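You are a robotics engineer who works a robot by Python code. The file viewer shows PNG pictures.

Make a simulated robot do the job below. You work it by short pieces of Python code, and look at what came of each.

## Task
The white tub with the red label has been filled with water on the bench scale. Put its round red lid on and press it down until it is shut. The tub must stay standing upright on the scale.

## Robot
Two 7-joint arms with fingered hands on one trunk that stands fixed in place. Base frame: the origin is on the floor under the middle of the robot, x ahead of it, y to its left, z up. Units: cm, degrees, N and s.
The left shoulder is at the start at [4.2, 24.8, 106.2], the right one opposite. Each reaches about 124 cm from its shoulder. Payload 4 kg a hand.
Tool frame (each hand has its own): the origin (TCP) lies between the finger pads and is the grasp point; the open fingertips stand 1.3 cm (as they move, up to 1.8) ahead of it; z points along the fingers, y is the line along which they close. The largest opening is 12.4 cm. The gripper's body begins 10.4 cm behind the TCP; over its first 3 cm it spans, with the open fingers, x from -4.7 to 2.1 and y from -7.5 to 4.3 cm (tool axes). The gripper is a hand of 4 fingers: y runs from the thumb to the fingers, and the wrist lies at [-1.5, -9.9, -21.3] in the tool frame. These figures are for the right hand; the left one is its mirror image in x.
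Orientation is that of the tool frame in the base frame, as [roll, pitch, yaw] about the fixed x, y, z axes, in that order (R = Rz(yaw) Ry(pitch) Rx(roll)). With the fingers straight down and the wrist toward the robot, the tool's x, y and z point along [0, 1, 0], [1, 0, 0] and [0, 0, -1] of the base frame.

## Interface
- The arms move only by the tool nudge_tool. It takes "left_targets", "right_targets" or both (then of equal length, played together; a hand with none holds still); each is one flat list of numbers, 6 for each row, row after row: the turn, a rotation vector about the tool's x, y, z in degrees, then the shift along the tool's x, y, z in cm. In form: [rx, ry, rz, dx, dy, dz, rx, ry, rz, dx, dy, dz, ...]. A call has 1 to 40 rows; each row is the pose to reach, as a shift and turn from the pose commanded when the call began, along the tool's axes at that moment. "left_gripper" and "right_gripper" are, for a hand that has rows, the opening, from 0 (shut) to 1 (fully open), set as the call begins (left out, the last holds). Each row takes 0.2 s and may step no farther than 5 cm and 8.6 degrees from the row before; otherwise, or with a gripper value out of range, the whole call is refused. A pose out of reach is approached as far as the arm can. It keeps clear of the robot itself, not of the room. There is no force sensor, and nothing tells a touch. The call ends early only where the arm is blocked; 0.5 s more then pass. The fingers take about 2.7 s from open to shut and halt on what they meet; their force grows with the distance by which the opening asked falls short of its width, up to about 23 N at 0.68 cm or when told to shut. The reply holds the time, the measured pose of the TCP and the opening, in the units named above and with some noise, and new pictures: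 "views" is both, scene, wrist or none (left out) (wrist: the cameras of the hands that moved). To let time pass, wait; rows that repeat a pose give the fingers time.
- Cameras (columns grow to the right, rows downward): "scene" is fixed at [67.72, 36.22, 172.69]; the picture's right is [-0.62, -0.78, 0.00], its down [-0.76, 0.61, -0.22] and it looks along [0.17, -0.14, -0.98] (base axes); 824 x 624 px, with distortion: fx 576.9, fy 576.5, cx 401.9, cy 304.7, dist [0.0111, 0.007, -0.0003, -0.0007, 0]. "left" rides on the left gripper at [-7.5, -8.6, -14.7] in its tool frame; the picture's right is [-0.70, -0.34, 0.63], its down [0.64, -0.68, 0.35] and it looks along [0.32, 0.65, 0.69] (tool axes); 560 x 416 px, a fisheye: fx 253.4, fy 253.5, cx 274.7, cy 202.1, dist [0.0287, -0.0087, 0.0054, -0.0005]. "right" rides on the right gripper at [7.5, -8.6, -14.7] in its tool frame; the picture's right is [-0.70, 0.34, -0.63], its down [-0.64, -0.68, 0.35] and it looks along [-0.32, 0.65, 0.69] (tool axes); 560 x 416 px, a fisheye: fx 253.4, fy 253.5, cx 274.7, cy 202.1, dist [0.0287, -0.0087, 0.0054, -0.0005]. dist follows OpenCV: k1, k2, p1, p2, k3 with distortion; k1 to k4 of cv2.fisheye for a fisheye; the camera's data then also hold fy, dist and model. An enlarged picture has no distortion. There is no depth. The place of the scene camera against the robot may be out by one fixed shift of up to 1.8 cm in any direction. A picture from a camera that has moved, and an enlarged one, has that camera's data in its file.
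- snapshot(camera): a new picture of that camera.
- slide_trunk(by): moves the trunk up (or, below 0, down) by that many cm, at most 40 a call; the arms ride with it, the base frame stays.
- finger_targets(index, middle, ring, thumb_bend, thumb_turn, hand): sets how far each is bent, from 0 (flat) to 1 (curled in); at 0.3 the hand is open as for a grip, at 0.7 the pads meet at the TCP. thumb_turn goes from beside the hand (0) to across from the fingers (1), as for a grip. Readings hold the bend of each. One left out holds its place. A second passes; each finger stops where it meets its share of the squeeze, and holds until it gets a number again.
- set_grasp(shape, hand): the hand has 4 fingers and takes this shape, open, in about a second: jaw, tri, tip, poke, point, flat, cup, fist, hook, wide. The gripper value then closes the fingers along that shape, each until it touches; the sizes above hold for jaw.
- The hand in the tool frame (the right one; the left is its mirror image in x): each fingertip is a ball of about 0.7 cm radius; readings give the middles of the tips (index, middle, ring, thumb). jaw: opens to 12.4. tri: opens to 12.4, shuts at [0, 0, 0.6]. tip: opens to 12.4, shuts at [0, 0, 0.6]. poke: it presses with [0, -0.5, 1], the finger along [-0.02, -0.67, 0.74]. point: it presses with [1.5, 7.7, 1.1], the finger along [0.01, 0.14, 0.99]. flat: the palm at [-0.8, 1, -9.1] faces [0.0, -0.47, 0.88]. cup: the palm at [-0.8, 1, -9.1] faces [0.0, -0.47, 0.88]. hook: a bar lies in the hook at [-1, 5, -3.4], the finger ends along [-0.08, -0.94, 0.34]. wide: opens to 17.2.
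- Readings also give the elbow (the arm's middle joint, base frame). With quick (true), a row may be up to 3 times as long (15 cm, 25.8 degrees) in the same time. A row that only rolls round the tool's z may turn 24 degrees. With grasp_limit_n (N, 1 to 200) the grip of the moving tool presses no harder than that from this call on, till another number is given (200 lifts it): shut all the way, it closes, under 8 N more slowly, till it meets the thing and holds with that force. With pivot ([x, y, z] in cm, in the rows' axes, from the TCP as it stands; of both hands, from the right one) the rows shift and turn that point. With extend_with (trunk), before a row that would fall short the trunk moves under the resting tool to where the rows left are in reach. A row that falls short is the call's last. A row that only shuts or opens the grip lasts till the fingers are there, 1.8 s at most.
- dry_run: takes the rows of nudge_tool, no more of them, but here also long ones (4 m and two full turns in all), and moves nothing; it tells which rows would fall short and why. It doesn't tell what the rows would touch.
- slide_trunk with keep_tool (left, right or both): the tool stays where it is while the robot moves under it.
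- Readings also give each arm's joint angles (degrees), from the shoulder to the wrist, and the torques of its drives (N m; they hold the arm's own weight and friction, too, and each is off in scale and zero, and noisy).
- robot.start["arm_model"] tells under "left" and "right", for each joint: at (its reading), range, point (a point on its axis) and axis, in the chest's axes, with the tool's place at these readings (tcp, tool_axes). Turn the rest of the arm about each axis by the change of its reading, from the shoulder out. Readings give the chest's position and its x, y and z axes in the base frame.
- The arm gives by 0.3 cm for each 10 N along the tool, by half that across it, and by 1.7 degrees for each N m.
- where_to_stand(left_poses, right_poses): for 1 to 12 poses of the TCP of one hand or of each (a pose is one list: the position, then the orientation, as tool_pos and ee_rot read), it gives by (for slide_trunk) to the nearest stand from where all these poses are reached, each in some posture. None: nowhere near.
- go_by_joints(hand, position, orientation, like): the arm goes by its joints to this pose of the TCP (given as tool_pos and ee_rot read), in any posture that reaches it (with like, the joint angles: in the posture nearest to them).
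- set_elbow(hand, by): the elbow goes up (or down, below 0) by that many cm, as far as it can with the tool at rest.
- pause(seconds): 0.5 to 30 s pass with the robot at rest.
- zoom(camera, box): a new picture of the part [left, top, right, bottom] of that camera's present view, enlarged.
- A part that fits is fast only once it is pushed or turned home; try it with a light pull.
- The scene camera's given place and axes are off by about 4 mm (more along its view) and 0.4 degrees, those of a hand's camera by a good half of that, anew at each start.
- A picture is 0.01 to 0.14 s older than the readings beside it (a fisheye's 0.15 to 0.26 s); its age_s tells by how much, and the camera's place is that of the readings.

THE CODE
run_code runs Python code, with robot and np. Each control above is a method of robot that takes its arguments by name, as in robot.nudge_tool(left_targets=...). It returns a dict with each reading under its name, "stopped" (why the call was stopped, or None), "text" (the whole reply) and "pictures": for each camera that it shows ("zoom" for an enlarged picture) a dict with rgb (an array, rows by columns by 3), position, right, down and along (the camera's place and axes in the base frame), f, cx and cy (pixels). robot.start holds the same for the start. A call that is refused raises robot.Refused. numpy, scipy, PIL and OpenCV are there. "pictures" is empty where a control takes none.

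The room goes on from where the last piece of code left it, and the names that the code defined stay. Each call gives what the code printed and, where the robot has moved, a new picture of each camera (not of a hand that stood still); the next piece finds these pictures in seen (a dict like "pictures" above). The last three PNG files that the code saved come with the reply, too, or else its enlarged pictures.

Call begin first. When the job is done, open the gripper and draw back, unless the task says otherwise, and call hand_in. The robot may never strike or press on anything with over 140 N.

Request:
begin()

```text
The code runs in /workdir/runs/start0.
t: 0.0
left_tool_pos: [64.46, 53.0, 104.74]
left_ee_rot: [-179.8, 0.1, 90.0]
left_gripper_width: 12.39
left_shape: jaw
left_bend: [0.3, 0.3, 0.3, 0.3, 0.98]
left_fingertips: [[-0.79, 6.94, 0.5], [0.82, 6.88, 0.53], [2.63, 7.06, 0.02], [0.02, -6.92, 0.15]]
left_joint angles: [55.7, 60.1, -5.5, 113.1, 64.2, -105.7, 23.4]
left_joint torques: [27.02, 22.36, 12.79, 2.19, -0.16, 0.44, 0.08]
left_elbow: [25.89, 69.64, 90.93]
right_tool_pos: [63.16, 2.64, 101.17]
right_ee_rot: [-179.9, 0.0, 90.0]
right_gripper_width: 12.38
right_shape: jaw
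right_bend: [0.3, 0.3, 0.3, 0.3, 0.98]
right_fingertips: [[0.78, 6.84, 0.44], [-0.91, 6.96, 0.55], [-2.57, 7.02, -0.01], [0.01, -6.87, 0.09]]
right_joint angles: [89.1, 22.0, -58.6, 118.7, 53.5, -115.5, 75.9]
right_joint torques: [28.55, 0.22, 16.75, -1.76, -0.76, -0.2, 0.0]
right_elbow: [53.36, -41.16, 99.55]
trunk travel left (down, up): [-22.5, 25.3]
chest position: [0.84, 0.35, 106.62]
chest axes: [[0.9874, -0.0005, -0.1581], [0.0, 1.0, -0.003], [0.1581, 0.003, 0.9874]]
at 0 s; pictures: scene, right, left
```

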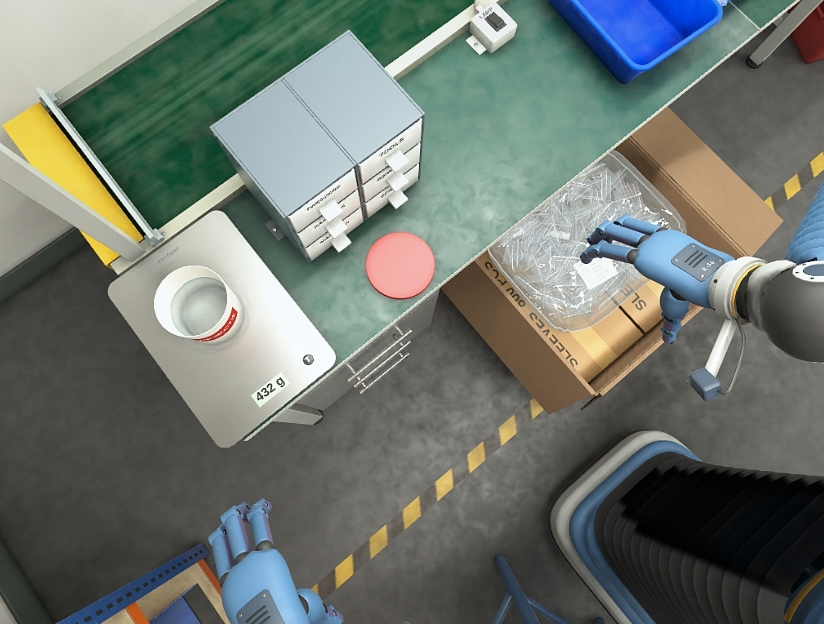

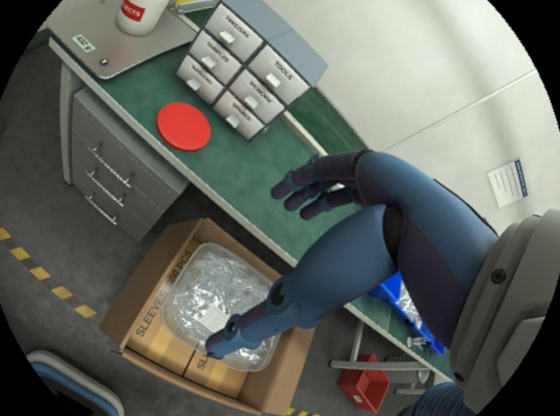

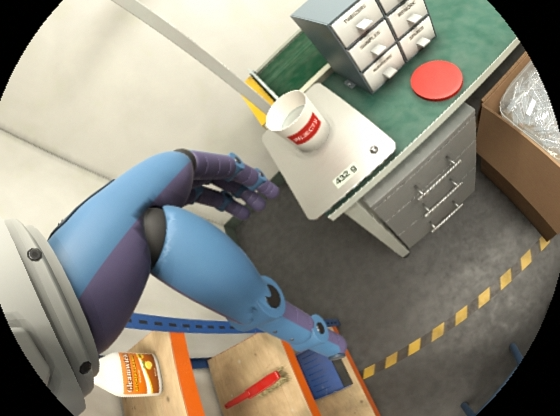

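```python
import numpy as np, cv2, json
from PIL import Image
print(robot.start.keys())
for k,v in robot.start['pictures'].items():
    print(k,{a:(b if a!='rgb' else b.shape) for a,b in v.items()})
print(json.dumps(robot.start['arm_model']))
z1=robot.zoom(camera='scene',box=[340,210,460,320])
z2=robot.zoom(camera='scene',box=[130,240,270,360])
for z in (z1,z2): print({a:(b if a!='rgb' else b.shape) for a,b in z['pictures']['zoom'].items()})
```

```text
dict_keys(['stopped', 'text', 't', 'left_tool_pos', 'left_ee_rot', 'left_gripper_width', 'left_shape', 'left_bend', 'left_fingertips', 'left_joint angles', 'left_joint torques', 'left_elbow', 'right_tool_pos', 'right_ee_rot', 'right_gripper_width', 'right_shape', 'right_bend', 'right_fingertips', 'right_joint angles', 'right_joint torques', 'right_elbow', 'trunk travel left (down, up)', 'chest position', 'chest axes', 'pictures', 'arm_model'])
scene {'position': array([ 67.72,  36.22, 172.69]), 'right': array([-0.6234, -0.7819,  0.    ]), 'down': array([-0.7633,  0.6086, -0.2169]), 'along': array([ 0.1696, -0.1352, -0.9762]), 'f': 576.9, 'cx': 401.9, 'cy': 304.7, 'fy': 576.5, 'dist': array([ 0.0111,  0.007 , -0.0003, -0.0007,  0.    ]), 'model': 'radial', 'age_s': 0.133, 'rgb': (624, 824, 3)}
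right {'position': array([ 54.73,  10.25, 115.87]), 'right': array([ 0.3395, -0.6959,  0.6329]), 'down': array([-0.682 , -0.6455, -0.344 ]), 'along': array([ 0.6479, -0.3148, -0.6937]), 'f': 253.4, 'cx': 274.7, 'cy': 202.1, 'fy': 253.5, 'dist': array([ 0.0287, -0.0087,  0.0054, -0.0005]), 'model': 'fisheye', 'age_s': 0.173, 'rgb': (416, 560, 3)}
left {'position': array([ 55.8 ,  45.42, 119.5 ]), 'right': array([-0.3386, -0.6977, -0.6314]), 'down': array([-0.6821,  0.6441, -0.346 ]), 'along': array([ 0.6481,  0.3136, -0.694 ]), 'f': 253.4, 'cx': 274.7, 'cy': 202.1, 'fy': 253.5, 'dist': array([ 0.0287, -0.0087,  0.0054, -0.0005]), 'model': 'fisheye', 'age_s': 0.21, 'rgb': (416, 560, 3)}
{"left": {"at": [55.67, 60.14, -5.52, 113.07, 64.17, -105.73, 23.44], "range": [[-66.0, 170.0], [-23.0, 147.0], [-147.0, 147.0], [2.0, 144.0], [-164.0, 164.0], [-115.0, 115.0], [-172.0, 172.0]], "point": [[3.41, 15.95, 0.18], [3.41, 24.48, 0.21], [9.84, 38.03, -4.1], [27.13, 69.45, -11.3], [35.79, 66.37, 1.54], [49.32, 53.77, 28.44], [53.3, 53.79, 24.64]], "axis": [[0.0005, -1.0, -0.003], [0.5596, -0.0022, 0.8288], [-0.4122, -0.8683, 0.276], [0.6618, -0.4936, -0.5643], [-0.4146, 0.3861, -0.824], [-0.2739, -0.9165, -0.2917], [-0.7229, -0.0038, 0.6909]], "slides": [false, false, false, false, false, false, false], "tcp": [62.54, 52.37, 8.99], "tool_axes": [[-0.0011, 1.0, 0.0044], [0.9869, 0.0004, 0.1616], [0.1616, 0.0045, -0.9869]]}, "right": {"at": [89.06, 21.97, -58.61, 118.68, 53.53, -115.54, 75.86], "range": [[-66.0, 170.0], [-23.0, 147.0], [-147.0, 147.0], [2.0, 144.0], [-164.0, 164.0], [-115.0, 115.0], [-172.0, 172.0]], "point": [[3.43, -16.6, 0.09], [3.43, -25.13, 0.06], [17.9, -30.96, -0.12], [52.85, -41.67, 1.36], [53.94, -28.08, 9.32], [48.71, 0.41, 24.38], [52.69, 0.43, 20.59]], "axis":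 [[0.0005, -1.0, -0.003], [-0.0112, 0.003, -0.9999], [0.9275, -0.3737, -0.0115], [-0.185, -0.4857, 0.8543], [-0.1601, 0.8726, 0.4614], [0.6698, -0.2473, 0.7002], [0.7233, 0.0037, -0.6905]], "slides": [false, false, false, false, false, false, false], "tcp": [61.94, 2.01, 4.96], "tool_axes": [[-0.0005, 1.0, 0.0049], [0.9868, -0.0003, 0.1621], [0.1621, 0.0049, -0.9868]]}}
{'position': array([ 67.72,  36.22, 172.69]), 'right': array([-0.6234, -0.7819,  0.    ]), 'down': array([-0.7633,  0.6086, -0.2169]), 'along': array([ 0.1696, -0.1352, -0.9762]), 'f': 3281.7, 'cx': 422.8, 'cy': 538.6, 'age_s': 0.133, 'rgb': (626, 824, 3)}
{'position': array([ 67.72,  36.22, 172.69]), 'right': array([-0.6234, -0.7819,  0.    ]), 'down': array([-0.7633,  0.6086, -0.2169]), 'along': array([ 0.1696, -0.1352, -0.9762]), 'f': 3009.6, 'cx': 1462.2, 'cy': 337.3, 'age_s': 0.133, 'rgb': (626, 824, 3)}
at 0 s; pictures: 002_zoom.png, 003_zoom.png
```

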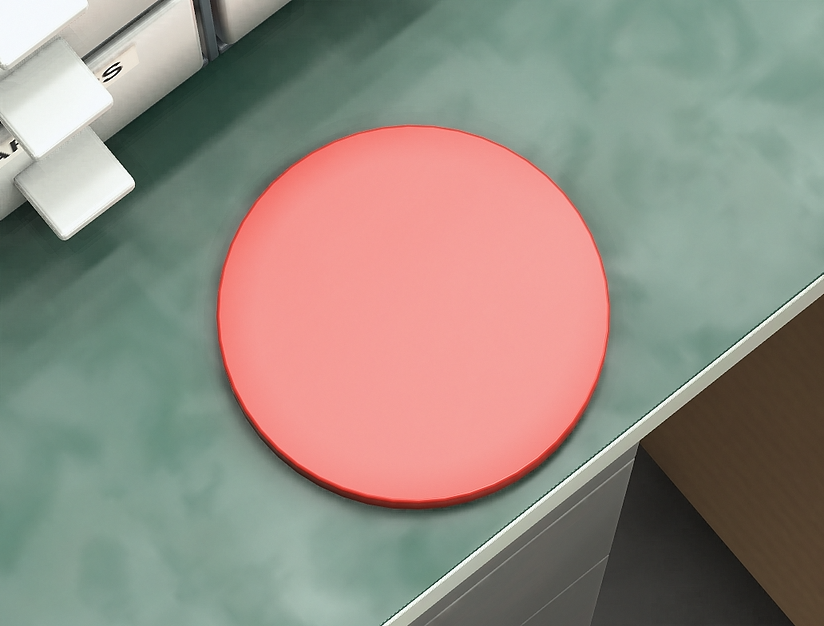

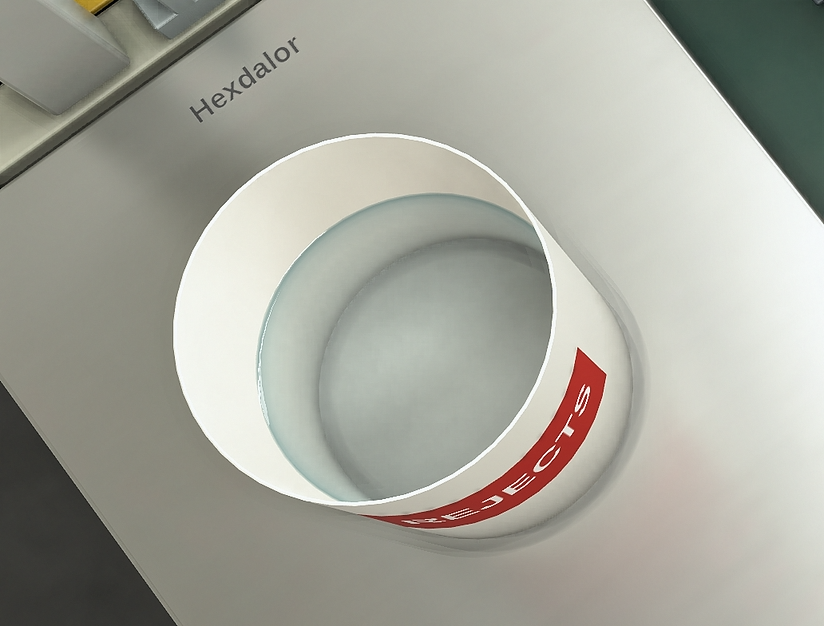

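```python
from scipy.spatial.transform import Rotation as Rot
from scipy.optimize import least_squares
def ray(c,u,v):
    fy=c.get('fy',c['f']); m=c.get('model')
    K=np.array([[c['f'],0,c['cx']],[0,fy,c['cy']],[0,0,1.]])
    p=np.array([[[u,v]]],float)
    if m=='fisheye': x,y=cv2.fisheye.undistortPoints(p,K,np.array(c['dist'],float))[0,0]
    elif m=='radial': x,y=cv2.undistortPoints(p,K,np.array(c['dist'],float))[0,0]
    else: x,y=(u-c['cx'])/c['f'],(v-c['cy'])/fy
    d=x*c['right']+y*c['down']+c['along']; return d/np.linalg.norm(d)
def proj(c,P):
    P=np.atleast_2d(np.array(P,float))-c['position']
    Q=np.stack([P@c['right'],P@c['down'],P@c['along']],1)
    fy=c.get('fy',c['f']); m=c.get('model')
    if m=='fisheye':
        r=np.hypot(Q[:,0],Q[:,1]); th=np.arctan2(r,Q[:,2]); k=c['dist']
        td=th*(1+k[0]*th**2+k[1]*th**4+k[2]*th**6+k[3]*th**8)
        x=Q[:,0]/r*td;y=Q[:,1]/r*td
    else:
        x=Q[:,0]/Q[:,2];y=Q[:,1]/Q[:,2]
        if m=='radial':
            k=c['dist'];r2=x*x+y*y;s=1+k[0]*r2+k[1]*r2**2+k[4]*r2**3
            x,y=x*s+2*k[2]*x*y+k[3]*(r2+2*x*x),y*s+k[2]*(r2+2*y*y)+2*k[3]*x*y
    return np.stack([x*c['f']+c['cx'],y*fy+c['cy']],1)
def onz(c,u,v,z):
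    d=ray(c,u,v); return c['position']+d*(z-c['position'][2])/d[2]
def tri(obs):
    A=np.zeros((3,3));b=np.zeros(3)
    for c,u,v in obs:
        d=ray(c,u,v);M=np.eye(3)-np.outer(d,d);A+=M;b+=M@c['position']
    P=np.linalg.solve(A,b)
    return P,[np.linalg.norm(np.cross(P-c['position'],ray(c,u,v))) for c,u,v in obs]
S0=robot.start['pictures']
print(tri([(S0['scene'],400,265),(S0['left'],437,79),(S0['right'],184,126)]))
print(tri([(S0['left'],437,79),(S0['right'],184,126)]))
print(tri([(S0['scene'],192,301),(S0['left'],286,110)]))
ZS_lid=z1['pictures']['zoom'];ZS_tub=z2['pictures']['zoom']
ZL_lid=robot.zoom(camera='left',box=[395,45,480,115])['pictures']['zoom']
ZL_tub=robot.zoom(camera='left',box=[245,80,350,165])['pictures']['zoom']
ZR_lid=robot.zoom(camera='right',box=[140,90,230,160])['pictures']['zoom']
```

```text
(array([89.99837026, 18.12591368, 76.57566558]), [np.float64(0.6529917387095571), np.float64(0.44937565752581426), np.float64(0.2772996665483126)])
(array([89.73342839, 17.82507331, 76.82979108]), [np.float64(0.11870148439101917), np.float64(0.11870148439101896)])
(array([102.07082544,  47.9947625 ,  88.88892761]), [np.float64(0.6635231408450701), np.float64(0.6635231408450449)])
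at 0 s; pictures: 004_zoom.png, 005_zoom.png, 006_zoom.png
```

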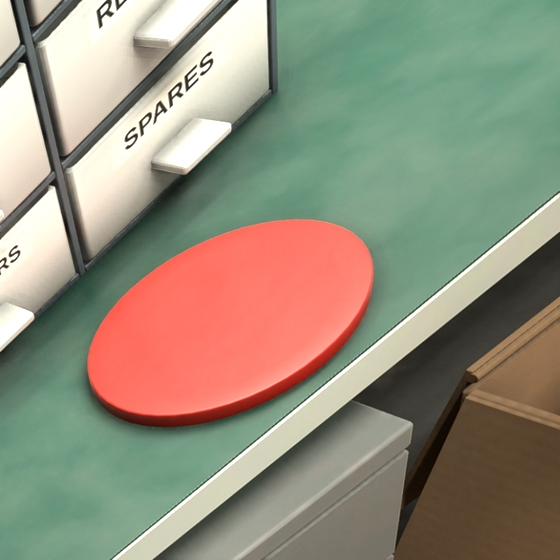

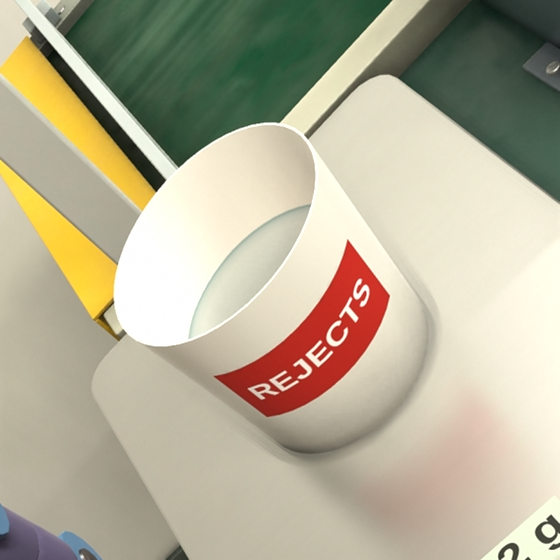

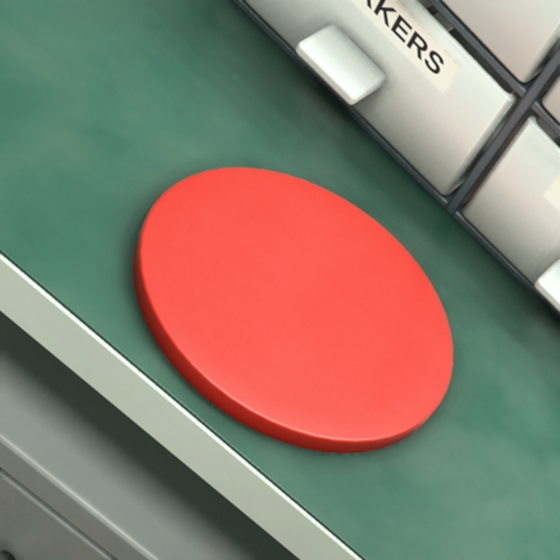

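```python
def redmask(rgb):
    a=rgb.astype(float)
    return ((a[...,0]>1.35*a[...,1])&(a[...,0]>1.35*a[...,2])&(a[...,0]>60)).astype(np.uint8)
def bigcontour(m):
    cs,_=cv2.findContours(m,cv2.RETR_EXTERNAL,cv2.CHAIN_APPROX_NONE)
    return max(cs,key=cv2.contourArea)[:,0,:].astype(float)
TH=np.linspace(0,2*np.pi,120,endpoint=False)
def circ(c,r,n=(0,0,1)):
    n=np.array(n,float);n/=np.linalg.norm(n);a=np.cross([0,1,0],n);a/=np.linalg.norm(a);b=np.cross(n,a)
    return np.array(c)+r*(np.outer(np.cos(TH),a)+np.outer(np.sin(TH),b))
def hulldist(pts,poly):
    h=cv2.convexHull(poly.astype(np.float32),returnPoints=False)[:,0]
    H=poly[h]
    E=np.roll(H,-1,0)-H;L=np.linalg.norm(E,axis=1);ok=L>1e-6
    N=np.stack([E[:,1],-E[:,0]],1)[ok]/L[ok,None];H=H[ok]
    if np.mean(np.sum((H-H.mean(0))*N,1))<0:N=-N
    return np.max(np.einsum('pek,ek->pe',pts[:,None,:]-H[None],N),1)
cams=[ZS_lid,ZL_lid,ZR_lid]
conts=[bigcontour(redmask(c['rgb']))[::5] for c in cams]
def res(p):
    x,y,z,r,h=p[:5];out=[]
    for i,(c,k) in enumerate(zip(cams,conts)):
        o=np.array([p[5],p[6],0]) if i==0 else 0
        P=np.vstack([circ([x,y,z],r),circ([x,y,z-h],r)])+o
        out.append(hulldist(k,proj(c,P))+0.5)
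    return np.concatenate(out)
s=least_squares(res,[89.8,17.9,76.8,5.7,1,0,0],loss='soft_l1');print(s.x,np.std(s.fun))
# tub rim
rimS=np.array([[380,133],[174,330],[555,300],[350,505],[250,177],[500,177],[490,447],[225,452]],float)
for z in (87,88,89,90):
    P=np.array([onz(ZS_tub,u,v,z) for u,v in rimS])
    f=least_squares(lambda p:np.hypot(P[:,0]-p[0],P[:,1]-p[1])-p[2],[102,48,5.5]);print(z,f.x,np.std(f.fun))
rimL=np.array([[270,123],[114,296],[160,346],[316,175],[300,133],[170,180],[260,289]],float)
for z in (87,88,89,90):
    P=np.array([onz(ZL_tub,u,v,z) for u,v in rimL])
    f=least_squares(lambda p:np.hypot(P[:,0]-p[0],P[:,1]-p[1])-p[2],[102,48,5.5]);print(z,f.x,np.std(f.fun))
# bench edge, drawers
for uv in [(340,360),(440,287),(600,160)]: print('edge',onz(S0['scene'],*uv,75.8))
for uv in [(312,260),(418,180)]: print('drawer base',onz(S0['scene'],*uv,75.8))
print('handle',tri([(ZL_lid,170,172),(ZS_lid,0,0)]))
```

```text
[9.00345509e+01 1.78133848e+01 7.67212355e+01 5.99344739e+00
 6.22220456e-01 7.85484980e-02 9.33368043e-01] 1.7039064448988555
87 [103.11168353  49.00798556   5.55711015] 0.03123073235092611
88 [102.69866353  48.85875011   5.49225882] 0.030866270542655144
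89 [102.28564353  48.70951466   5.42740749] 0.03050180873437992
90 [101.87262354  48.56027921   5.36255617] 0.03013734692610449
87 [104.86018427  47.564231     5.62508464] 0.0603091982176405
88 [103.35064017  47.49825468   5.45200512] 0.05845353058017034
89 [101.84109606  47.43227834   5.27892559] 0.05659786294269699
90 [100.33155197  47.366302     5.10584606] 0.05474219530524118
edge [83.58576353 36.90234435 75.8       ]
edge [82.89600716 15.68085746 75.8       ]
edge [ 83.17425579 -22.18667685  75.8       ]
drawer base [100.62433571  30.10001047  75.8       ]
drawer base [100.7893262    6.13232372  75.8       ]
handle (array([98.81054384, 19.66393581, 83.64372325]), [np.float64(5.751448961444154), np.float64(5.751448961444179)])
at 0 s; pictures: none, as the robot has not moved
```

```python
last=dict(robot.start)
def RR(e): return Rot.from_euler('xyz',e,degrees=True).as_matrix()
def EE(R): return Rot.from_matrix(R).as_euler('xyz',degrees=True)
def upd(r):
    for k,v in r.items():
        if k not in('pictures',): last[k]=v
    return r
def pose(h): return np.array(last[h+'_tool_pos'],float),RR(last[h+'_ee_rot'])
CMD={h:pose(h) for h in('left','right')}
def rows_to(h,wps,sc=3.0,sd=6.0,hold=0):
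    p0,R0=CMD[h];rows=[];pa,Ra=p0,R0
    for p,R in wps:
        p=np.array(p,float);rv=Rot.from_matrix(Ra.T@R).as_rotvec()
        n=max(1,int(np.ceil(max(np.linalg.norm(p-pa)/sc,np.degrees(np.linalg.norm(rv))/sd))))
        for i in range(1,n+1):
            t=i/n;pi=pa+(p-pa)*t;Ri=Ra@Rot.from_rotvec(rv*t).as_matrix()
            rows.append(list(np.degrees(Rot.from_matrix(R0.T@Ri).as_rotvec()))+list(R0.T@(pi-p0)))
        pa,Ra=p,R
    rows+= [rows[-1]]*hold
    return rows
def flat(rows): return [float(x) for r in rows for x in r]
def dry(h,wps):
    r=robot.dry_run(**{h+'_targets':flat(rows_to(h,wps,sc=15,sd=25))});print(r['text'])
def status(h):
    print(h,'pos',last[h+'_tool_pos'],'rot',last[h+'_ee_rot'],'w',last[h+'_gripper_width'],'j',last[h+'_joint angles'],'elb',last[h+'_elbow'])
def move(h,wps,sc=3.0,sd=6.0,hold=0,grip=None,quiet=False,**kw):
    rows=rows_to(h,wps,sc,sd,hold);assert len(rows)<=40,len(rows)
    a={h+'_targets':flat(rows)};a.update(kw)
    if grip is not None:a[h+'_gripper']=grip
    r=upd(robot.nudge_tool(**a))
    if r['stopped']:
        print('STOPPED',r['stopped']);CMD[h]=pose(h)
    else: CMD[h]=(np.array(wps[-1][0],float),wps[-1][1])
    if not quiet:status(h)
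    return r
for yaw in (0,20,40):
    print(yaw);dry('left',[([88,30,100],RR([180,0,45])),([90,18,92],RR([180,0,yaw])),([90,18,77],RR([180,0,yaw])),([90,18,98],RR([180,0,yaw])),([102,47.5,98],RR([180,0,yaw])),([102,47.5,88],RR([180,0,yaw]))])
def res(p):
    x,y,z,r,h=p[:5];out=[]
    for i,(c,k) in enumerate(zip(cams,conts)):
        o=np.array([p[5],p[6],p[7]]) if i==0 else (np.array([p[8],0,0]) if i==1 else 0)
        P=np.vstack([circ([x,y,z],r),circ([x,y,z-h],r)])+o
        out.append(hulldist(k,proj(c,P))+0.5)
    return np.concatenate(out)
s=least_squares(res,[89.8,17.9,76.8,5.7,1,0,0,0,0],loss='soft_l1');print(s.x,np.std(s.fun))
```

```text
0
left hand would fall short: row 11, 12 (row 11: the arm is stretched; short by 8.1 cm and 0.0 degrees; no clear posture reaches the last pose from here; with extend_with the robot looks for a place from which the rows are in reach)
left fingertips at the last pose, as now bent (base frame): [[101.2, 40.5, 87.8], [102.9, 40.5, 87.8], [104.6, 40.4, 88.3], [102.0, 54.3, 88.2]]
20
left hand would fall short: row 10, 11 (row 10: the arm is stretched; short by 2.6 cm and 0.0 degrees; the last pose is in reach with the trunk moved by -5.0 cm; with extend_with the robot looks for a place from which the rows are in reach)
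left fingertips at the last pose, as now bent (base frame): [[103.6, 40.7, 87.8], [105.2, 41.3, 87.8], [106.8, 41.7, 88.3], [99.6, 53.9, 88.2]]
40
every row is in reach
left fingertips at the last pose, as now bent (base frame): [[105.8, 41.6, 87.8], [107.1, 42.7, 87.8], [108.5, 43.7, 88.3], [97.5, 52.7, 88.2]]
[89.83083732 17.83929703 76.98773361  5.86006235  0.89750237 -0.16738264
  1.25875019  1.75542378  0.21483914] 0.7720809009430969
at 0 s; pictures: scene
```

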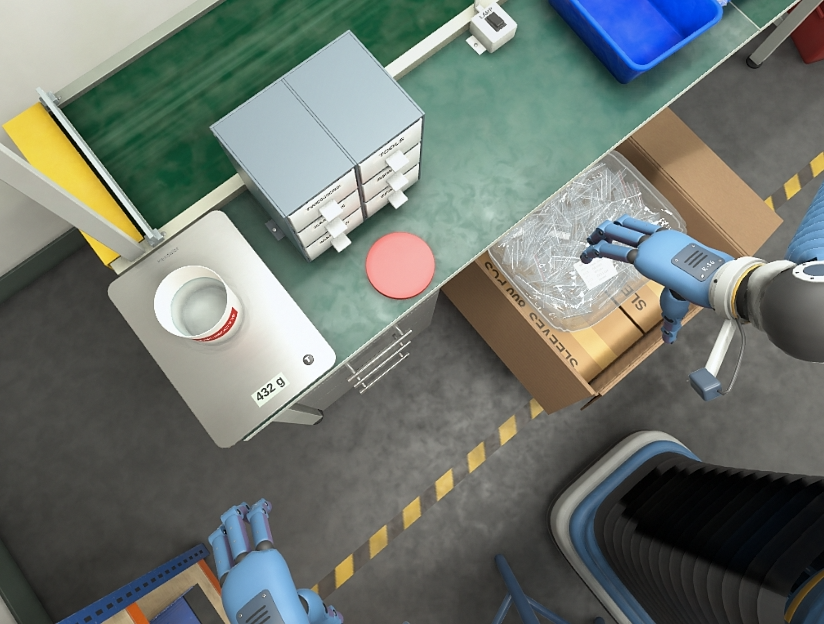

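```python
r=move('left',[([88,48,104],RR([180,0,75]))],hold=2)
def grab(cam,box=None):
    if box is None: return robot.snapshot(camera=cam)['pictures'][cam]
    return robot.zoom(camera=cam,box=[int(b) for b in box])['pictures']['zoom']
def camnow(h):
    c=dict(S0[h]);p0=np.array(robot.start[h+'_tool_pos']);R0=RR(robot.start[h+'_ee_rot']);p,R=pose(h);M=R@R0.T
    c['position']=p+M@(c['position']-p0)
    for k in('right','down','along'):c[k]=M@c[k]
    return c
def zoomat(cam,pts,margin=12):
    c=S0['scene'] if cam=='scene' else camnow(cam)
    uv=proj(c,pts);lo=uv.min(0)-margin;hi=uv.max(0)+margin
    W,H=(824,624) if cam=='scene' else (560,416)
    z=grab(cam,[max(0,lo[0]),max(0,lo[1]),min(W,hi[0]),min(H,hi[1])])
    if cam!='scene': z['tool']=pose(cam)
    return z
tubpts=np.vstack([circ([102.2,47.5,88.7],5.5),circ([102.2,47.5,78],4.7)])
T1=zoomat('left',tubpts)
r=move('left',[([101,47.5,99],RR([180,0,60]))],hold=2)
T2=zoomat('left',tubpts)
for T in(T1,T2):print({a:(b if a!='rgb' else b.shape) for a,b in T.items()})
```

```text
left pos [87.95, 47.98, 104.33] rot [179.9, -0.1, 75.0] w 12.37 j [78.4, 43.8, -27.7, 80.8, 59.1, -94.5, 1.5] elb [41.59, 59.52, 95.59]
left pos [100.79, 47.47, 99.36] rot [179.9, -0.1, 59.9] w 12.37 j [87.6, 31.8, -31.0, 49.5, 60.8, -86.1, -26.6] elb [49.14, 50.54, 100.43]
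{'position': array([ 77.34,  42.77, 118.84]), 'right': array([-0.5055, -0.5853, -0.6339]), 'down': array([-0.4914,  0.7992, -0.3461]), 'along': array([ 0.7092,  0.1366, -0.6916]), 'f': 1260.5, 'cx': 64.2, 'cy': 180.7, 'age_s': 0.221, 'rgb': (560, 560, 3), 'tool': (array([ 87.95,  47.98, 104.33]), array([[ 0.25881865,  0.96592357,  0.00213758],
       [ 0.96592436, -0.25882159,  0.00123413],
       [ 0.00174533,  0.00174533, -0.99999695]]))}
{'position': array([ 89.46,  45.24, 114.05]), 'right': array([-0.6383, -0.434 , -0.6358]), 'down': array([-0.2649,  0.8993, -0.348 ]), 'along': array([ 0.7229, -0.0537, -0.6889]), 'f': 899.6, 'cx': -36.8, 'cy': -14.4, 'age_s': 0.211, 'rgb': (560, 560, 3), 'tool': (array([100.79,  47.47,  99.36]), array([[ 5.01509973e-01,  8.65148575e-01,  2.38527290e-03],
       [ 8.65150103e-01, -5.01512609e-01,  6.34670100e-04],
       [ 1.74532837e-03,  1.74532571e-03, -9.99996954e-01]]))}
at 5 s; pictures: scene, left, 012_zoom.png, 014_zoom.png
```

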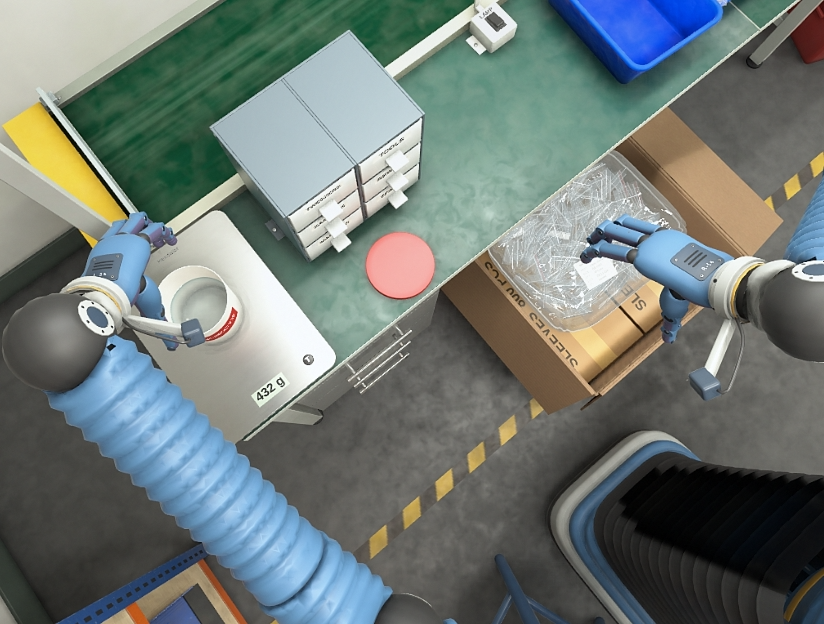

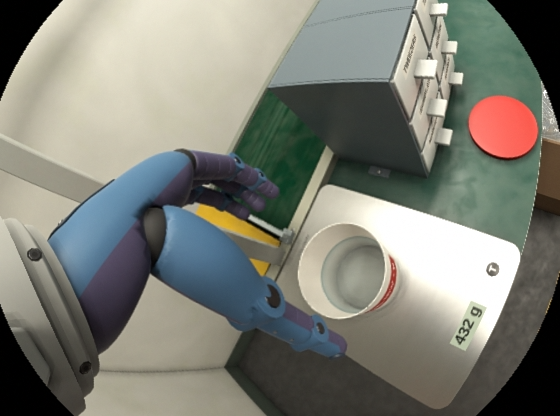

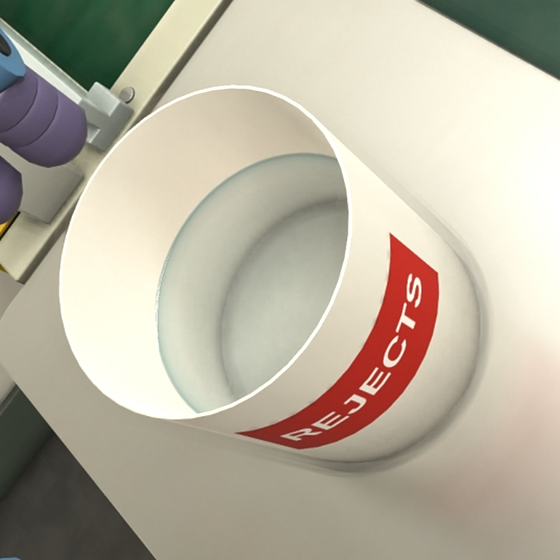

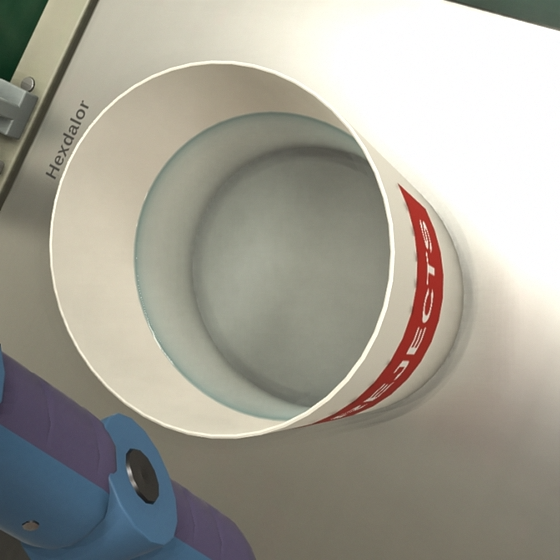

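```python
from scipy.ndimage import map_coordinates, gaussian_filter
def ridgepts(c,ctr,r,w=10,minc=6):
    g=gaussian_filter(c['rgb'].astype(float).mean(2),0.7)
    uv=proj(c,circ(ctr,r));T=np.roll(uv,-1,0)-np.roll(uv,1,0);N=np.stack([T[:,1],-T[:,0]],1);N/=np.linalg.norm(N,axis=1)[:,None]
    s=np.arange(-w,w+.01,.25);out=[]
    for p,n in zip(uv,N):
        q=p+np.outer(s,n)
        if q.min()<5 or q[:,0].max()>g.shape[1]-5 or q[:,1].max()>g.shape[0]-5: continue
        f=lambda o:map_coordinates(g,[q[:,1]+o*n[1],q[:,0]+o*n[0]],order=1)
        v=f(0)-np.maximum(f(3.5),f(-3.5));i=np.argmax(v)
        if v[i]>minc: out.append(q[i])
    return np.array(out)
def circres(c,pts,ctr,r,n=(0,0,1)):
    return hulldist(pts,proj(c,circ(ctr,r,n)))
man={0:np.array([[235,87],[60,285],[175,418],[349,215],[310,115],[120,150],[290,358]],float),1:np.array([[220,63],[52,245],[215,437],[391,250],[330,105],[110,103],[335,390],[100,380]],float)}
s=least_squares(lambda p:np.concatenate([circres(c,man[i],p[:3],p[3]) for i,c in enumerate((T1,T2))]),[102,47.5,88.6,5.4]);print(s.x,np.std(s.fun))
pp=[ridgepts(c,s.x[:3],s.x[3]) for c in(T1,T2)];print([len(p) for p in pp])
s=least_squares(lambda p:np.concatenate([circres(c,k,p[:3],p[3]) for c,k in zip((T1,T2),pp)]),s.x,loss='soft_l1');print(s.x,np.std(s.fun),np.median(abs(s.fun)))
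s2=least_squares(lambda p:np.concatenate([circres(c,k,p[:3],p[3]) for c,k in zip((T1,T2,ZL_tub),pp+[np.repeat(rimL,6,0)])]),s.x,loss='soft_l1');print(s2.x,np.std(s2.fun),np.median(abs(s2.fun)))
for c,k in zip((T1,T2),pp):
    f=least_squares(lambda p:circres(c,k,p[:3],s.x[3]),s.x[:3],loss='soft_l1');print(f.x,np.median(abs(f.fun)))
```

```text
[102.73173026  47.49949286  87.74151964   5.50365574] 2.0614674959624883
[83, 113]
[102.74237029  47.46935596  87.74716263   5.52287849] 1.472291204590335 0.6276876209352183
[102.58134912  47.43499917  88.04550816   5.46873581] 3.4857129650690117 1.260062149181815
[102.7908227   47.50143406  87.6711663 ] 0.20217946394231368
[102.72528828  47.45042842  87.80109808] 0.5153679372241877
at 5 s; pictures: none, as the robot has not moved
```

```python
print('cab top',tri([(S0['scene'],285,219),(S0['right'],222,0)]))
print('handle corner',tri([(ZS_lid,66,238),(seen['left'],451,143)]))
lidpts=np.vstack([circ([89.9,17.85,77],5.9),circ([89.9,17.85,76],5.9)])
r=move('left',[([86,40,101],RR([180,0,40])),([86,22,96],RR([180,0,10]))],hold=2)
L1=zoomat('left',lidpts)
r=move('left',[([89,18,87],RR([180,0,5]))],hold=2)
L2=zoomat('left',lidpts)
```

```text
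cab top (array([100.97690948,  30.30566396,  96.70772206]), [np.float64(0.5718641566172705), np.float64(0.5718641566172701)])
handle corner (array([96.88562738, 26.17124708, 82.0437569 ]), [np.float64(0.0371756918598964), np.float64(0.037175691859910785)])
left pos [85.9, 21.88, 96.2] rot [-179.8, -0.2, 9.9] w 12.37 j [75.8, 27.8, -31.7, 78.9, 82.4, -101.0, -40.4] elb [48.33, 47.33, 91.04]
left pos [88.85, 17.93, 87.33] rot [-179.9, 0.2, 5.1] w 12.37 j [72.7, 23.8, -34.5, 73.0, 80.1, -97.3, -49.0] elb [48.88, 43.7, 87.84]
at 10 s; pictures: scene, left, 017_zoom.png, 019_zoom.png
```

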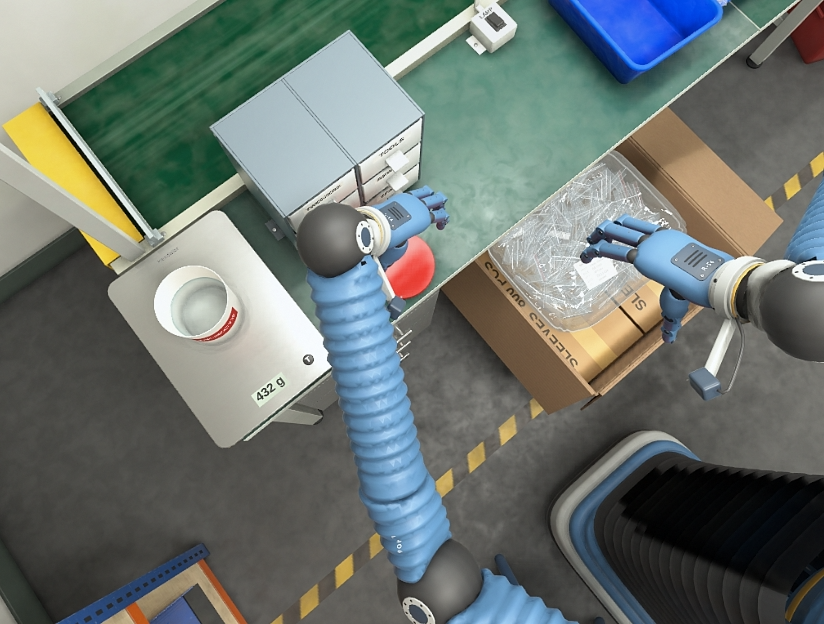

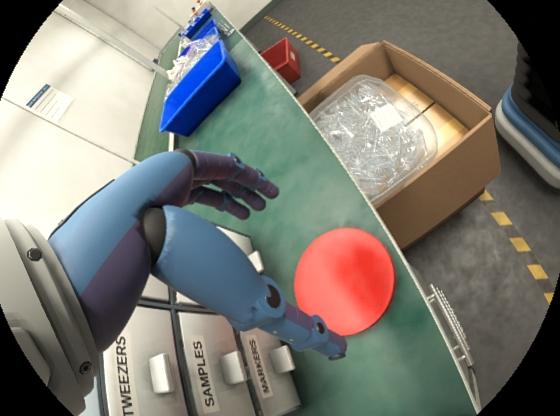

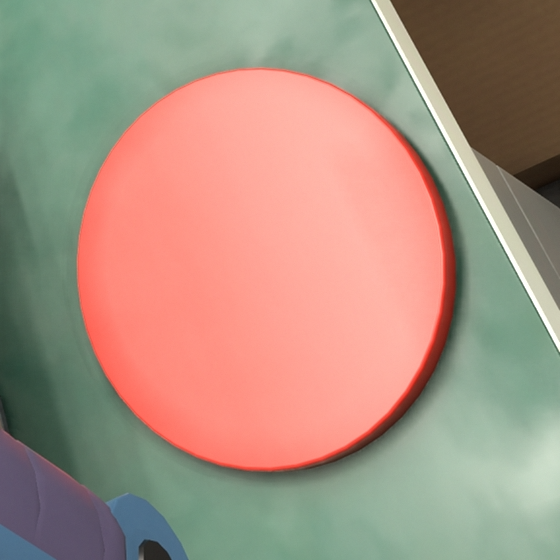

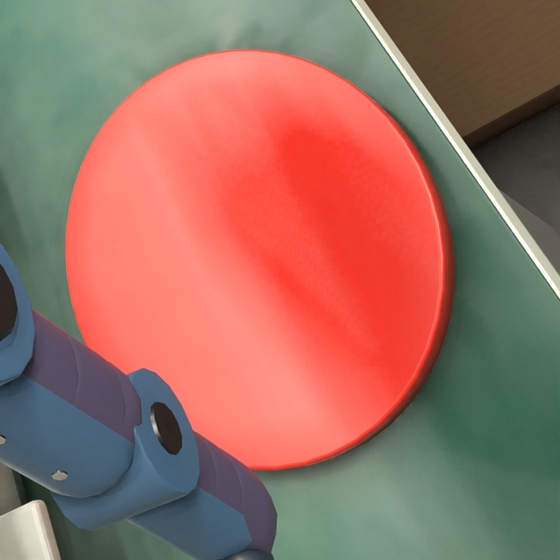

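```python
def subcont(c,excl=None,step=5):
    a=c['rgb'].astype(float)
    k=bigcontour(redmask(c['rgb']))
    if excl is not None: k=k[~excl(k)]
    return k[::step]
cL=[L1,L2,ZL_lid]
kL=[subcont(L1),subcont(L2,lambda k:(k[:,1]>320)&(k[:,0]<265)),subcont(ZL_lid)]
def res(p,cs,ks):
    x,y,z,r,h=p[:5]
    P=np.vstack([circ([x,y,z],r),circ([x,y,z-h],r)])
    return np.concatenate([(hulldist(k,proj(c,P))+0.5) for c,k in zip(cs,ks)])
for idx in([0,1],[0,1,2],[1,2],[0,2]):
    s=least_squares(res,[89.8,17.9,76.8,5.7,1],loss='soft_l1',args=([cL[i] for i in idx],[kL[i] for i in idx]));print(idx,s.x,np.std(s.fun))
Rt=RR([180,0,90])
for tilt in(20,30,40):
    R=Rot.from_euler('z',-5,degrees=True).as_matrix()@Rot.from_euler('y',-tilt,degrees=True).as_matrix()@Rt
    cam=np.array([56,8,86.]);p=cam-R@np.array([7.5,-8.6,-14.7])
    old=(last['right_tool_pos'],last['right_ee_rot']);last['right_tool_pos']=p;last['right_ee_rot']=EE(R)
    print(tilt,p,proj(camnow('right'),[[90,18,77],[102.7,47.5,88]]));last['right_tool_pos'],last['right_ee_rot']=old
    dry('right',[(p,R)])
```

```text
[0, 1] [89.53702718 18.18677847 77.76261742  5.73151691  0.86195318] 0.5325857761359944
[0, 1, 2] [89.65181154 18.09461217 77.48296507  5.78378296  0.95397812] 0.9344013444782403
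[1, 2] [89.66340831 18.09877636 77.46875465  5.79672727  0.97054705] 0.9188707700581439
[0, 2] [89.68542171 18.0680799  77.4281842   5.78503437  0.97391901] 0.9645956944456162
20 [68.40550067 -0.61398946 75.12789171] [[182.51266369  45.52762946]
 [139.15236975 -84.06903226]]
every row is in reach
right fingertips at the last pose, as now bent (base frame): [[75.1, -0.5, 77.2], [75.0, -2.2, 77.2], [74.7, -3.9, 77.7], [62.0, -0.2, 72.8]]
30 [70.08784024 -0.7611751  77.56942656] [[151.35888633  78.70958423]
 [113.6298996  -53.04495582]]
every row is in reach
right fingertips at the last pose, as now bent (base frame): [[76.4, -0.6, 80.7], [76.2, -2.3, 80.7], [75.9, -4.0, 81.2], [64.2, -0.4, 74.2]]
40 [71.32226653 -0.8691734  80.26712013] [[120.60662229 112.20226271]
 [ 87.43309461 -22.80833717]]
every row is in reach
right fingertips at the last pose, as now bent (base frame): [[77.0, -0.7, 84.5], [76.8, -2.4, 84.5], [76.4, -4.1, 84.9], [66.1, -0.5, 75.9]]
at 10 s; pictures: scene
```

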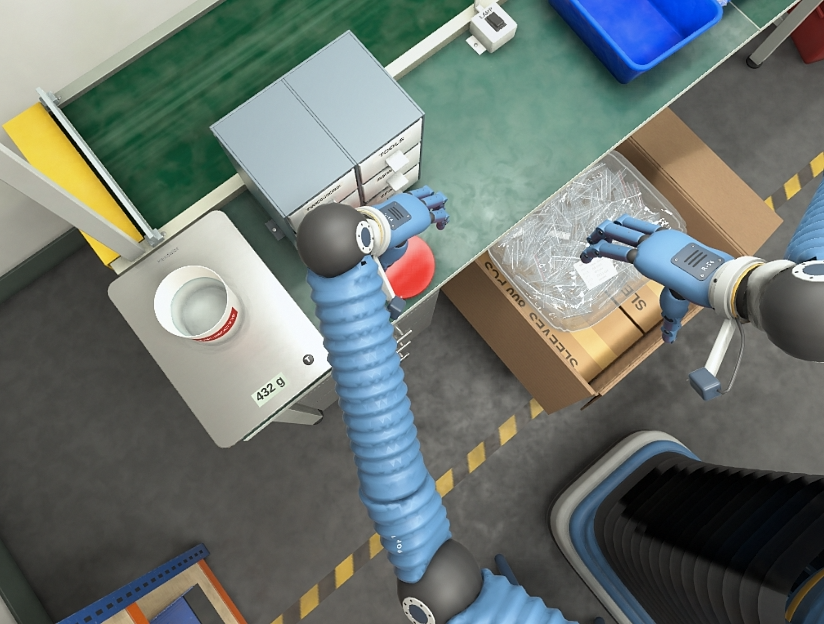

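```python
def rcam_pose(cam,tilt,yaw):
    R=Rot.from_euler('z',yaw,degrees=True).as_matrix()@Rot.from_euler('y',-tilt,degrees=True).as_matrix()@RR([180,0,90])
    return np.array(cam,float)-R@np.array([7.5,-8.6,-14.7]),R
p,R=rcam_pose([56,8,84.],35,5);print(p)
move('right',[(p,R)],hold=2)
r=upd(robot.set_grasp(shape='wide',hand='left'));print(r['text'])
R1=zoomat('right',lidpts,8)
R1b=zoomat('right',np.vstack([lidpts,lidpts+[0,0,14],[[89,28,87],[89,7,87]]]),8)
```

```text
[72.07105734  1.87738655 76.8912223 ]
right pos [72.03, 1.71, 77.16] rot [145.2, 0.1, 95.0] w 12.38 j [79.5, 32.3, -90.2, 121.7, -1.6, -84.7, 88.5] elb [47.52, -49.83, 91.05]
t: 14.0
left_tool_pos: [88.9, 17.91, 87.28]
left_ee_rot: [-179.9, 0.2, 5.2]
left_gripper_width: 16.94
left_shape: wide
left_bend: [0.18, 0.2, 0.18, 0.43, 0.97]
left_fingertips: [[-0.81, 9.32, -1.2], [0.96, 9.01, -1.01], [2.59, 9.12, -1.61], [-0.01, -9.19, -1.49]]
left_joint angles: [72.8, 23.8, -34.4, 72.9, 80.1, -97.3, -49.0]
left_joint torques: [48.14, 5.12, 12.11, 9.18, 0.7, 0.29, 0.11]
left_elbow: [48.88, 43.7, 87.84]
right_tool_pos: [72.04, 1.72, 77.15]
right_ee_rot: [145.2, 0.1, 95.0]
right_gripper_width: 12.38
right_shape: jaw
right_bend: [0.3, 0.3, 0.3, 0.3, 0.98]
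right_fingertips: [[0.78, 6.84, 0.44], [-0.91, 6.96, 0.55], [-2.57, 7.02, -0.01], [0.01, -6.87, 0.09]]
right_joint angles: [79.5, 32.3, -90.2, 121.7, -1.6, -84.7, 88.5]
right_joint torques: [26.27, 1.84, 18.03, 4.29, -1.4, -0.37, 0.04]
right_elbow: [47.52, -49.83, 91.05]
trunk travel left (down, up): [-22.5, 25.3]
chest position: [0.78, 0.15, 106.53]
chest axes: [[0.9872, -0.0001, -0.1594], [0.0, 1.0, -0.0005], [0.1594, 0.0005, 0.9872]]
at 14 s; pictures: scene, right, left, 027_zoom.png, 028_zoom.png
```

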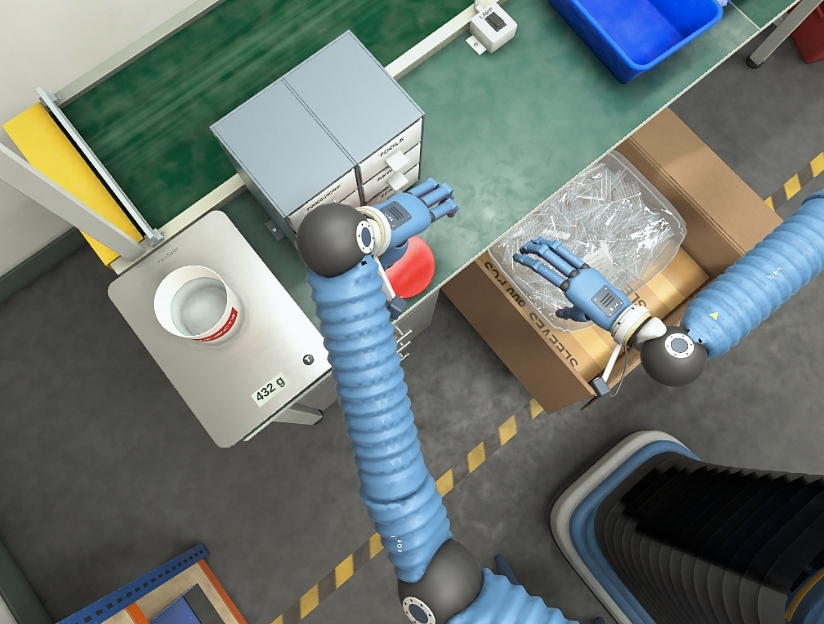

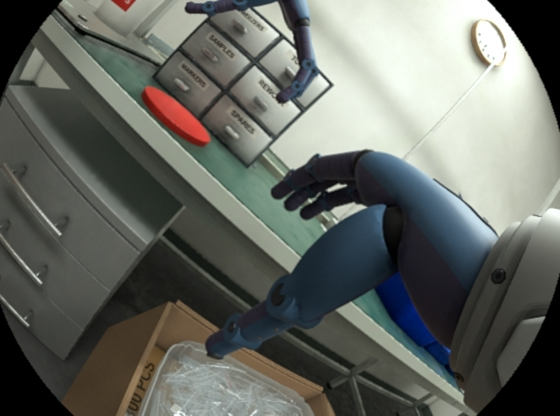

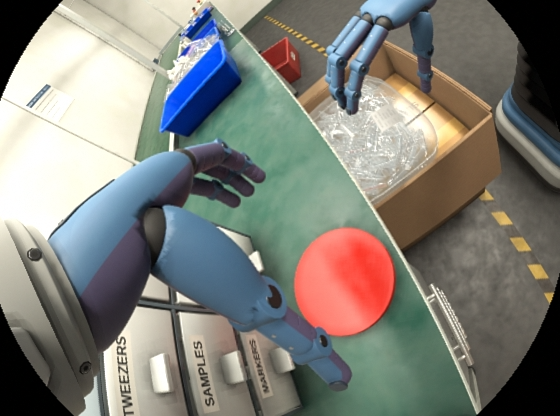

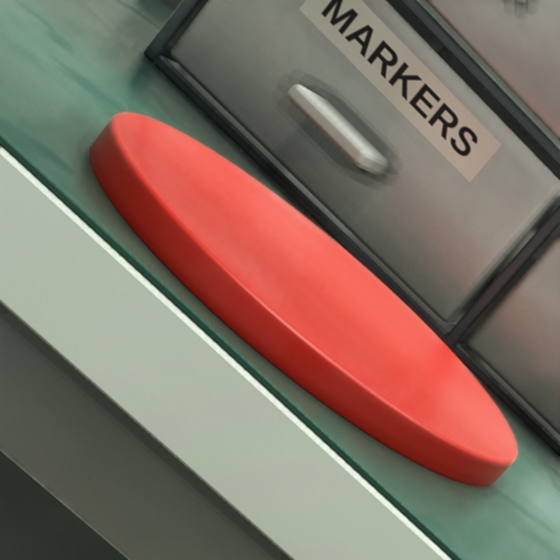

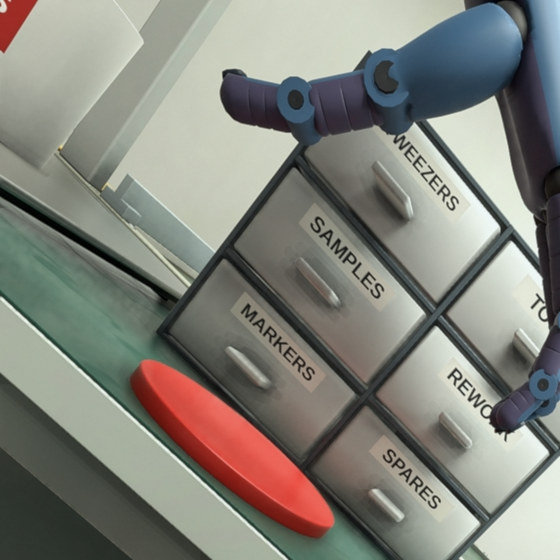

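```python
kR=[subcont(R1),subcont(ZR_lid)]
s=least_squares(res,[89.8,17.9,76.8,5.7,1],loss='soft_l1',args=(cL+[R1,ZR_lid],kL+kR));print(s.x,np.std(s.fun))
s=least_squares(res,[89.8,17.9,76.8,5.7,1],loss='soft_l1',args=([R1,ZR_lid],kR));print(s.x,np.std(s.fun))
s=least_squares(res,[89.8,17.9,76.8,5.7,1],loss='soft_l1',args=([R1,L2],[kR[0],kL[1]]));print(s.x,np.std(s.fun))
def grip(h,g,n=2,**kw):
    r=upd(robot.nudge_tool(**{h+'_targets':[0.]*6*n,h+'_gripper':g},**kw))
    print(g,r['stopped'],r[h+'_gripper_width'],r[h+'_bend'],r[h+'_fingertips']);return r
for g in (0.8,0.72,0.66): grip('left',g,4)
r=upd(robot.set_grasp(shape='tri',hand='left'));print(r['left_gripper_width'],r['left_bend'],r['left_fingertips'])
grip('left',0.92,4)
grip('left',1.0,4)
```

```text
[89.87330497 17.88896344 76.91100215  5.89539868  0.88136641] 2.34858843298848
[89.8993287  17.81128716 76.94031726  5.84330556  0.93917862] 1.5515413201647836
[89.86263534 17.9044703  76.89970195  5.94058161  0.86684047] 2.922173160020101
0.8 None 13.54 [0.27, 0.27, 0.26, 0.37, 0.97] [[-0.8, 7.62, 0.08], [0.97, 7.59, 0.03], [2.54, 7.71, -0.37], [-0.05, -7.62, -0.21]]
0.72 None 12.47 [0.3, 0.3, 0.3, 0.2, 0.98] [[-0.81, 6.91, 0.49], [0.9, 6.92, 0.51], [2.45, 6.97, 0.02], [0.06, -6.94, 0.11]]
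0.66 None 10.2 [0.33, 0.33, 0.33, 0.32, 0.98] [[-0.82, 6.34, 0.51], [0.97, 6.46, 0.5], [2.48, 6.52, -0.03], [0.08, -6.57, 0.3]]
12.38 [0.3, 0.3, 0.91, 0.25, 0.98] [[-0.92, 6.94, 0.47], [0.85, 6.92, 0.57], [2.31, -1.01, -6.02], [0.04, -6.85, 0.12]]
0.92 None 11.31 [0.33, 0.33, 0.95, 0.34, 0.98] [[-0.85, 6.47, 0.46], [0.93, 6.5, 0.53], [2.37, -1.03, -6.71], [0.01, -6.41, 0.33]]
1.0 None 10.68 [0.3, 0.3, 0.95, 0.32, 0.98] [[-0.83, 6.94, 0.46], [0.88, 6.91, 0.47], [2.37, -1.03, -6.71], [-0.05, -6.97, 0.09]]
at 28 s; pictures: scene, left
```

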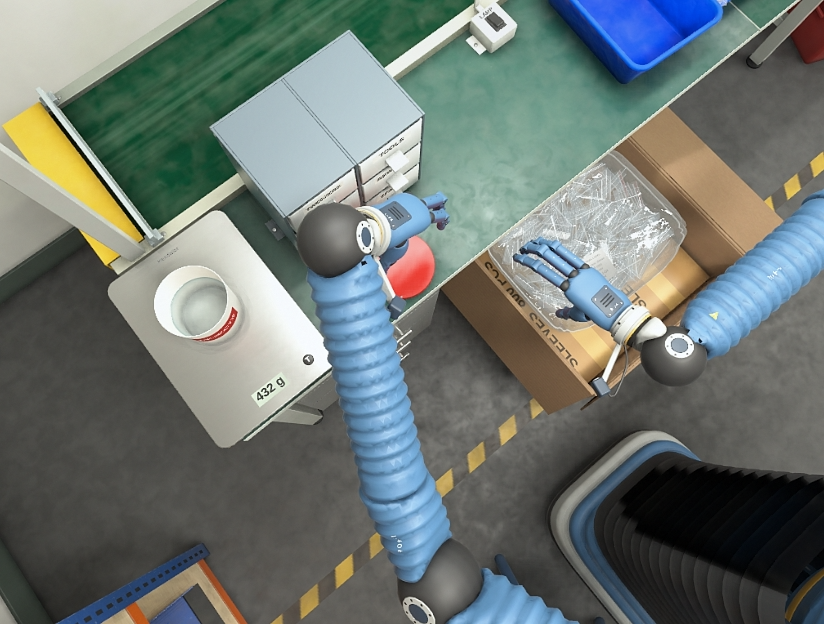

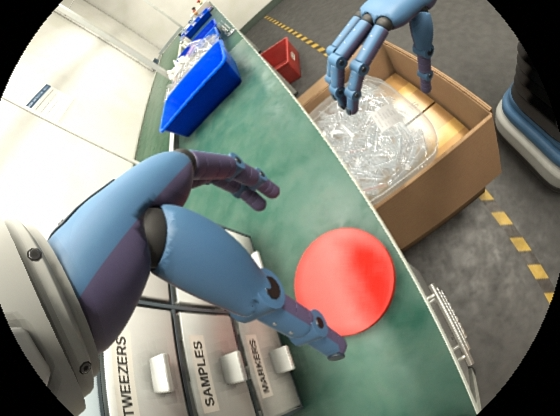

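```python
def upright(c,target,fov_cm,size=800,name=None):
    target=np.array(target,float);a=target-c['position'];D=np.linalg.norm(a);a/=D
    rt=np.cross(a,[0,0,1]);rt/=np.linalg.norm(rt);dn=np.cross(a,rt)
    f=size*D/fov_cm;u,v=np.meshgrid(np.arange(size),np.arange(size))
    d=a+((u.ravel()-size/2)/f)[:,None]*rt+((v.ravel()-size/2)/f)[:,None]*dn
    uv=proj(c,c['position']+d*10).astype(np.float32)
    im=cv2.remap(c['rgb'],uv[:,0].reshape(size,size),uv[:,1].reshape(size,size),cv2.INTER_CUBIC)
    o=dict(rgb=im,position=c['position'],right=rt,down=dn,along=a,f=f,cx=size/2,cy=size/2)
    if name: Image.fromarray(im).save(name)
    return o
def tips(h):
    p,R=pose(h);return p+np.array(last[h+'_fingertips'])@R.T
def box3(c,s): return np.array(c)+np.array([[i,j,k] for i in(-1,1) for j in(-1,1) for k in(-1,1)])*np.array(s)
def drawtips(o,h,name):
    im=o['rgb'].copy()
    for P in tips(h):
        uv=proj(o,P)[0];rad=0.7*o['f']/np.linalg.norm(P-o['position'])
        cv2.circle(im,tuple(int(round(x)) for x in uv),int(rad),(255,255,0),1)
    Image.fromarray(im).save(name)
move('left',[([89.95,17.95,81],RR([180,0,5]))],hold=2)
print(tips('left'),last['left_gripper_width'])
Z=zoomat('right',box3([89.9,17.9,82],[0.1,9,7]),4)
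o=upright(Z,[89.9,17.9,82],20);drawtips(o,'left','a.png')
```

```text
left pos [89.74, 17.62, 81.24] rot [-179.9, 0.2, 5.2] w 10.68 j [69.8, 23.3, -35.1, 70.8, 78.4, -94.2, -52.6] elb [48.1, 43.27, 85.17]
[[89.54069617 10.6339984  80.77078824]
 [91.24089298 10.81886989 80.75487166]
 [92.03127373 18.85101771 87.94347373]
 [89.05821315 24.55690389 81.16234008]] 10.68
at 32 s; pictures: scene, left, a.png
```

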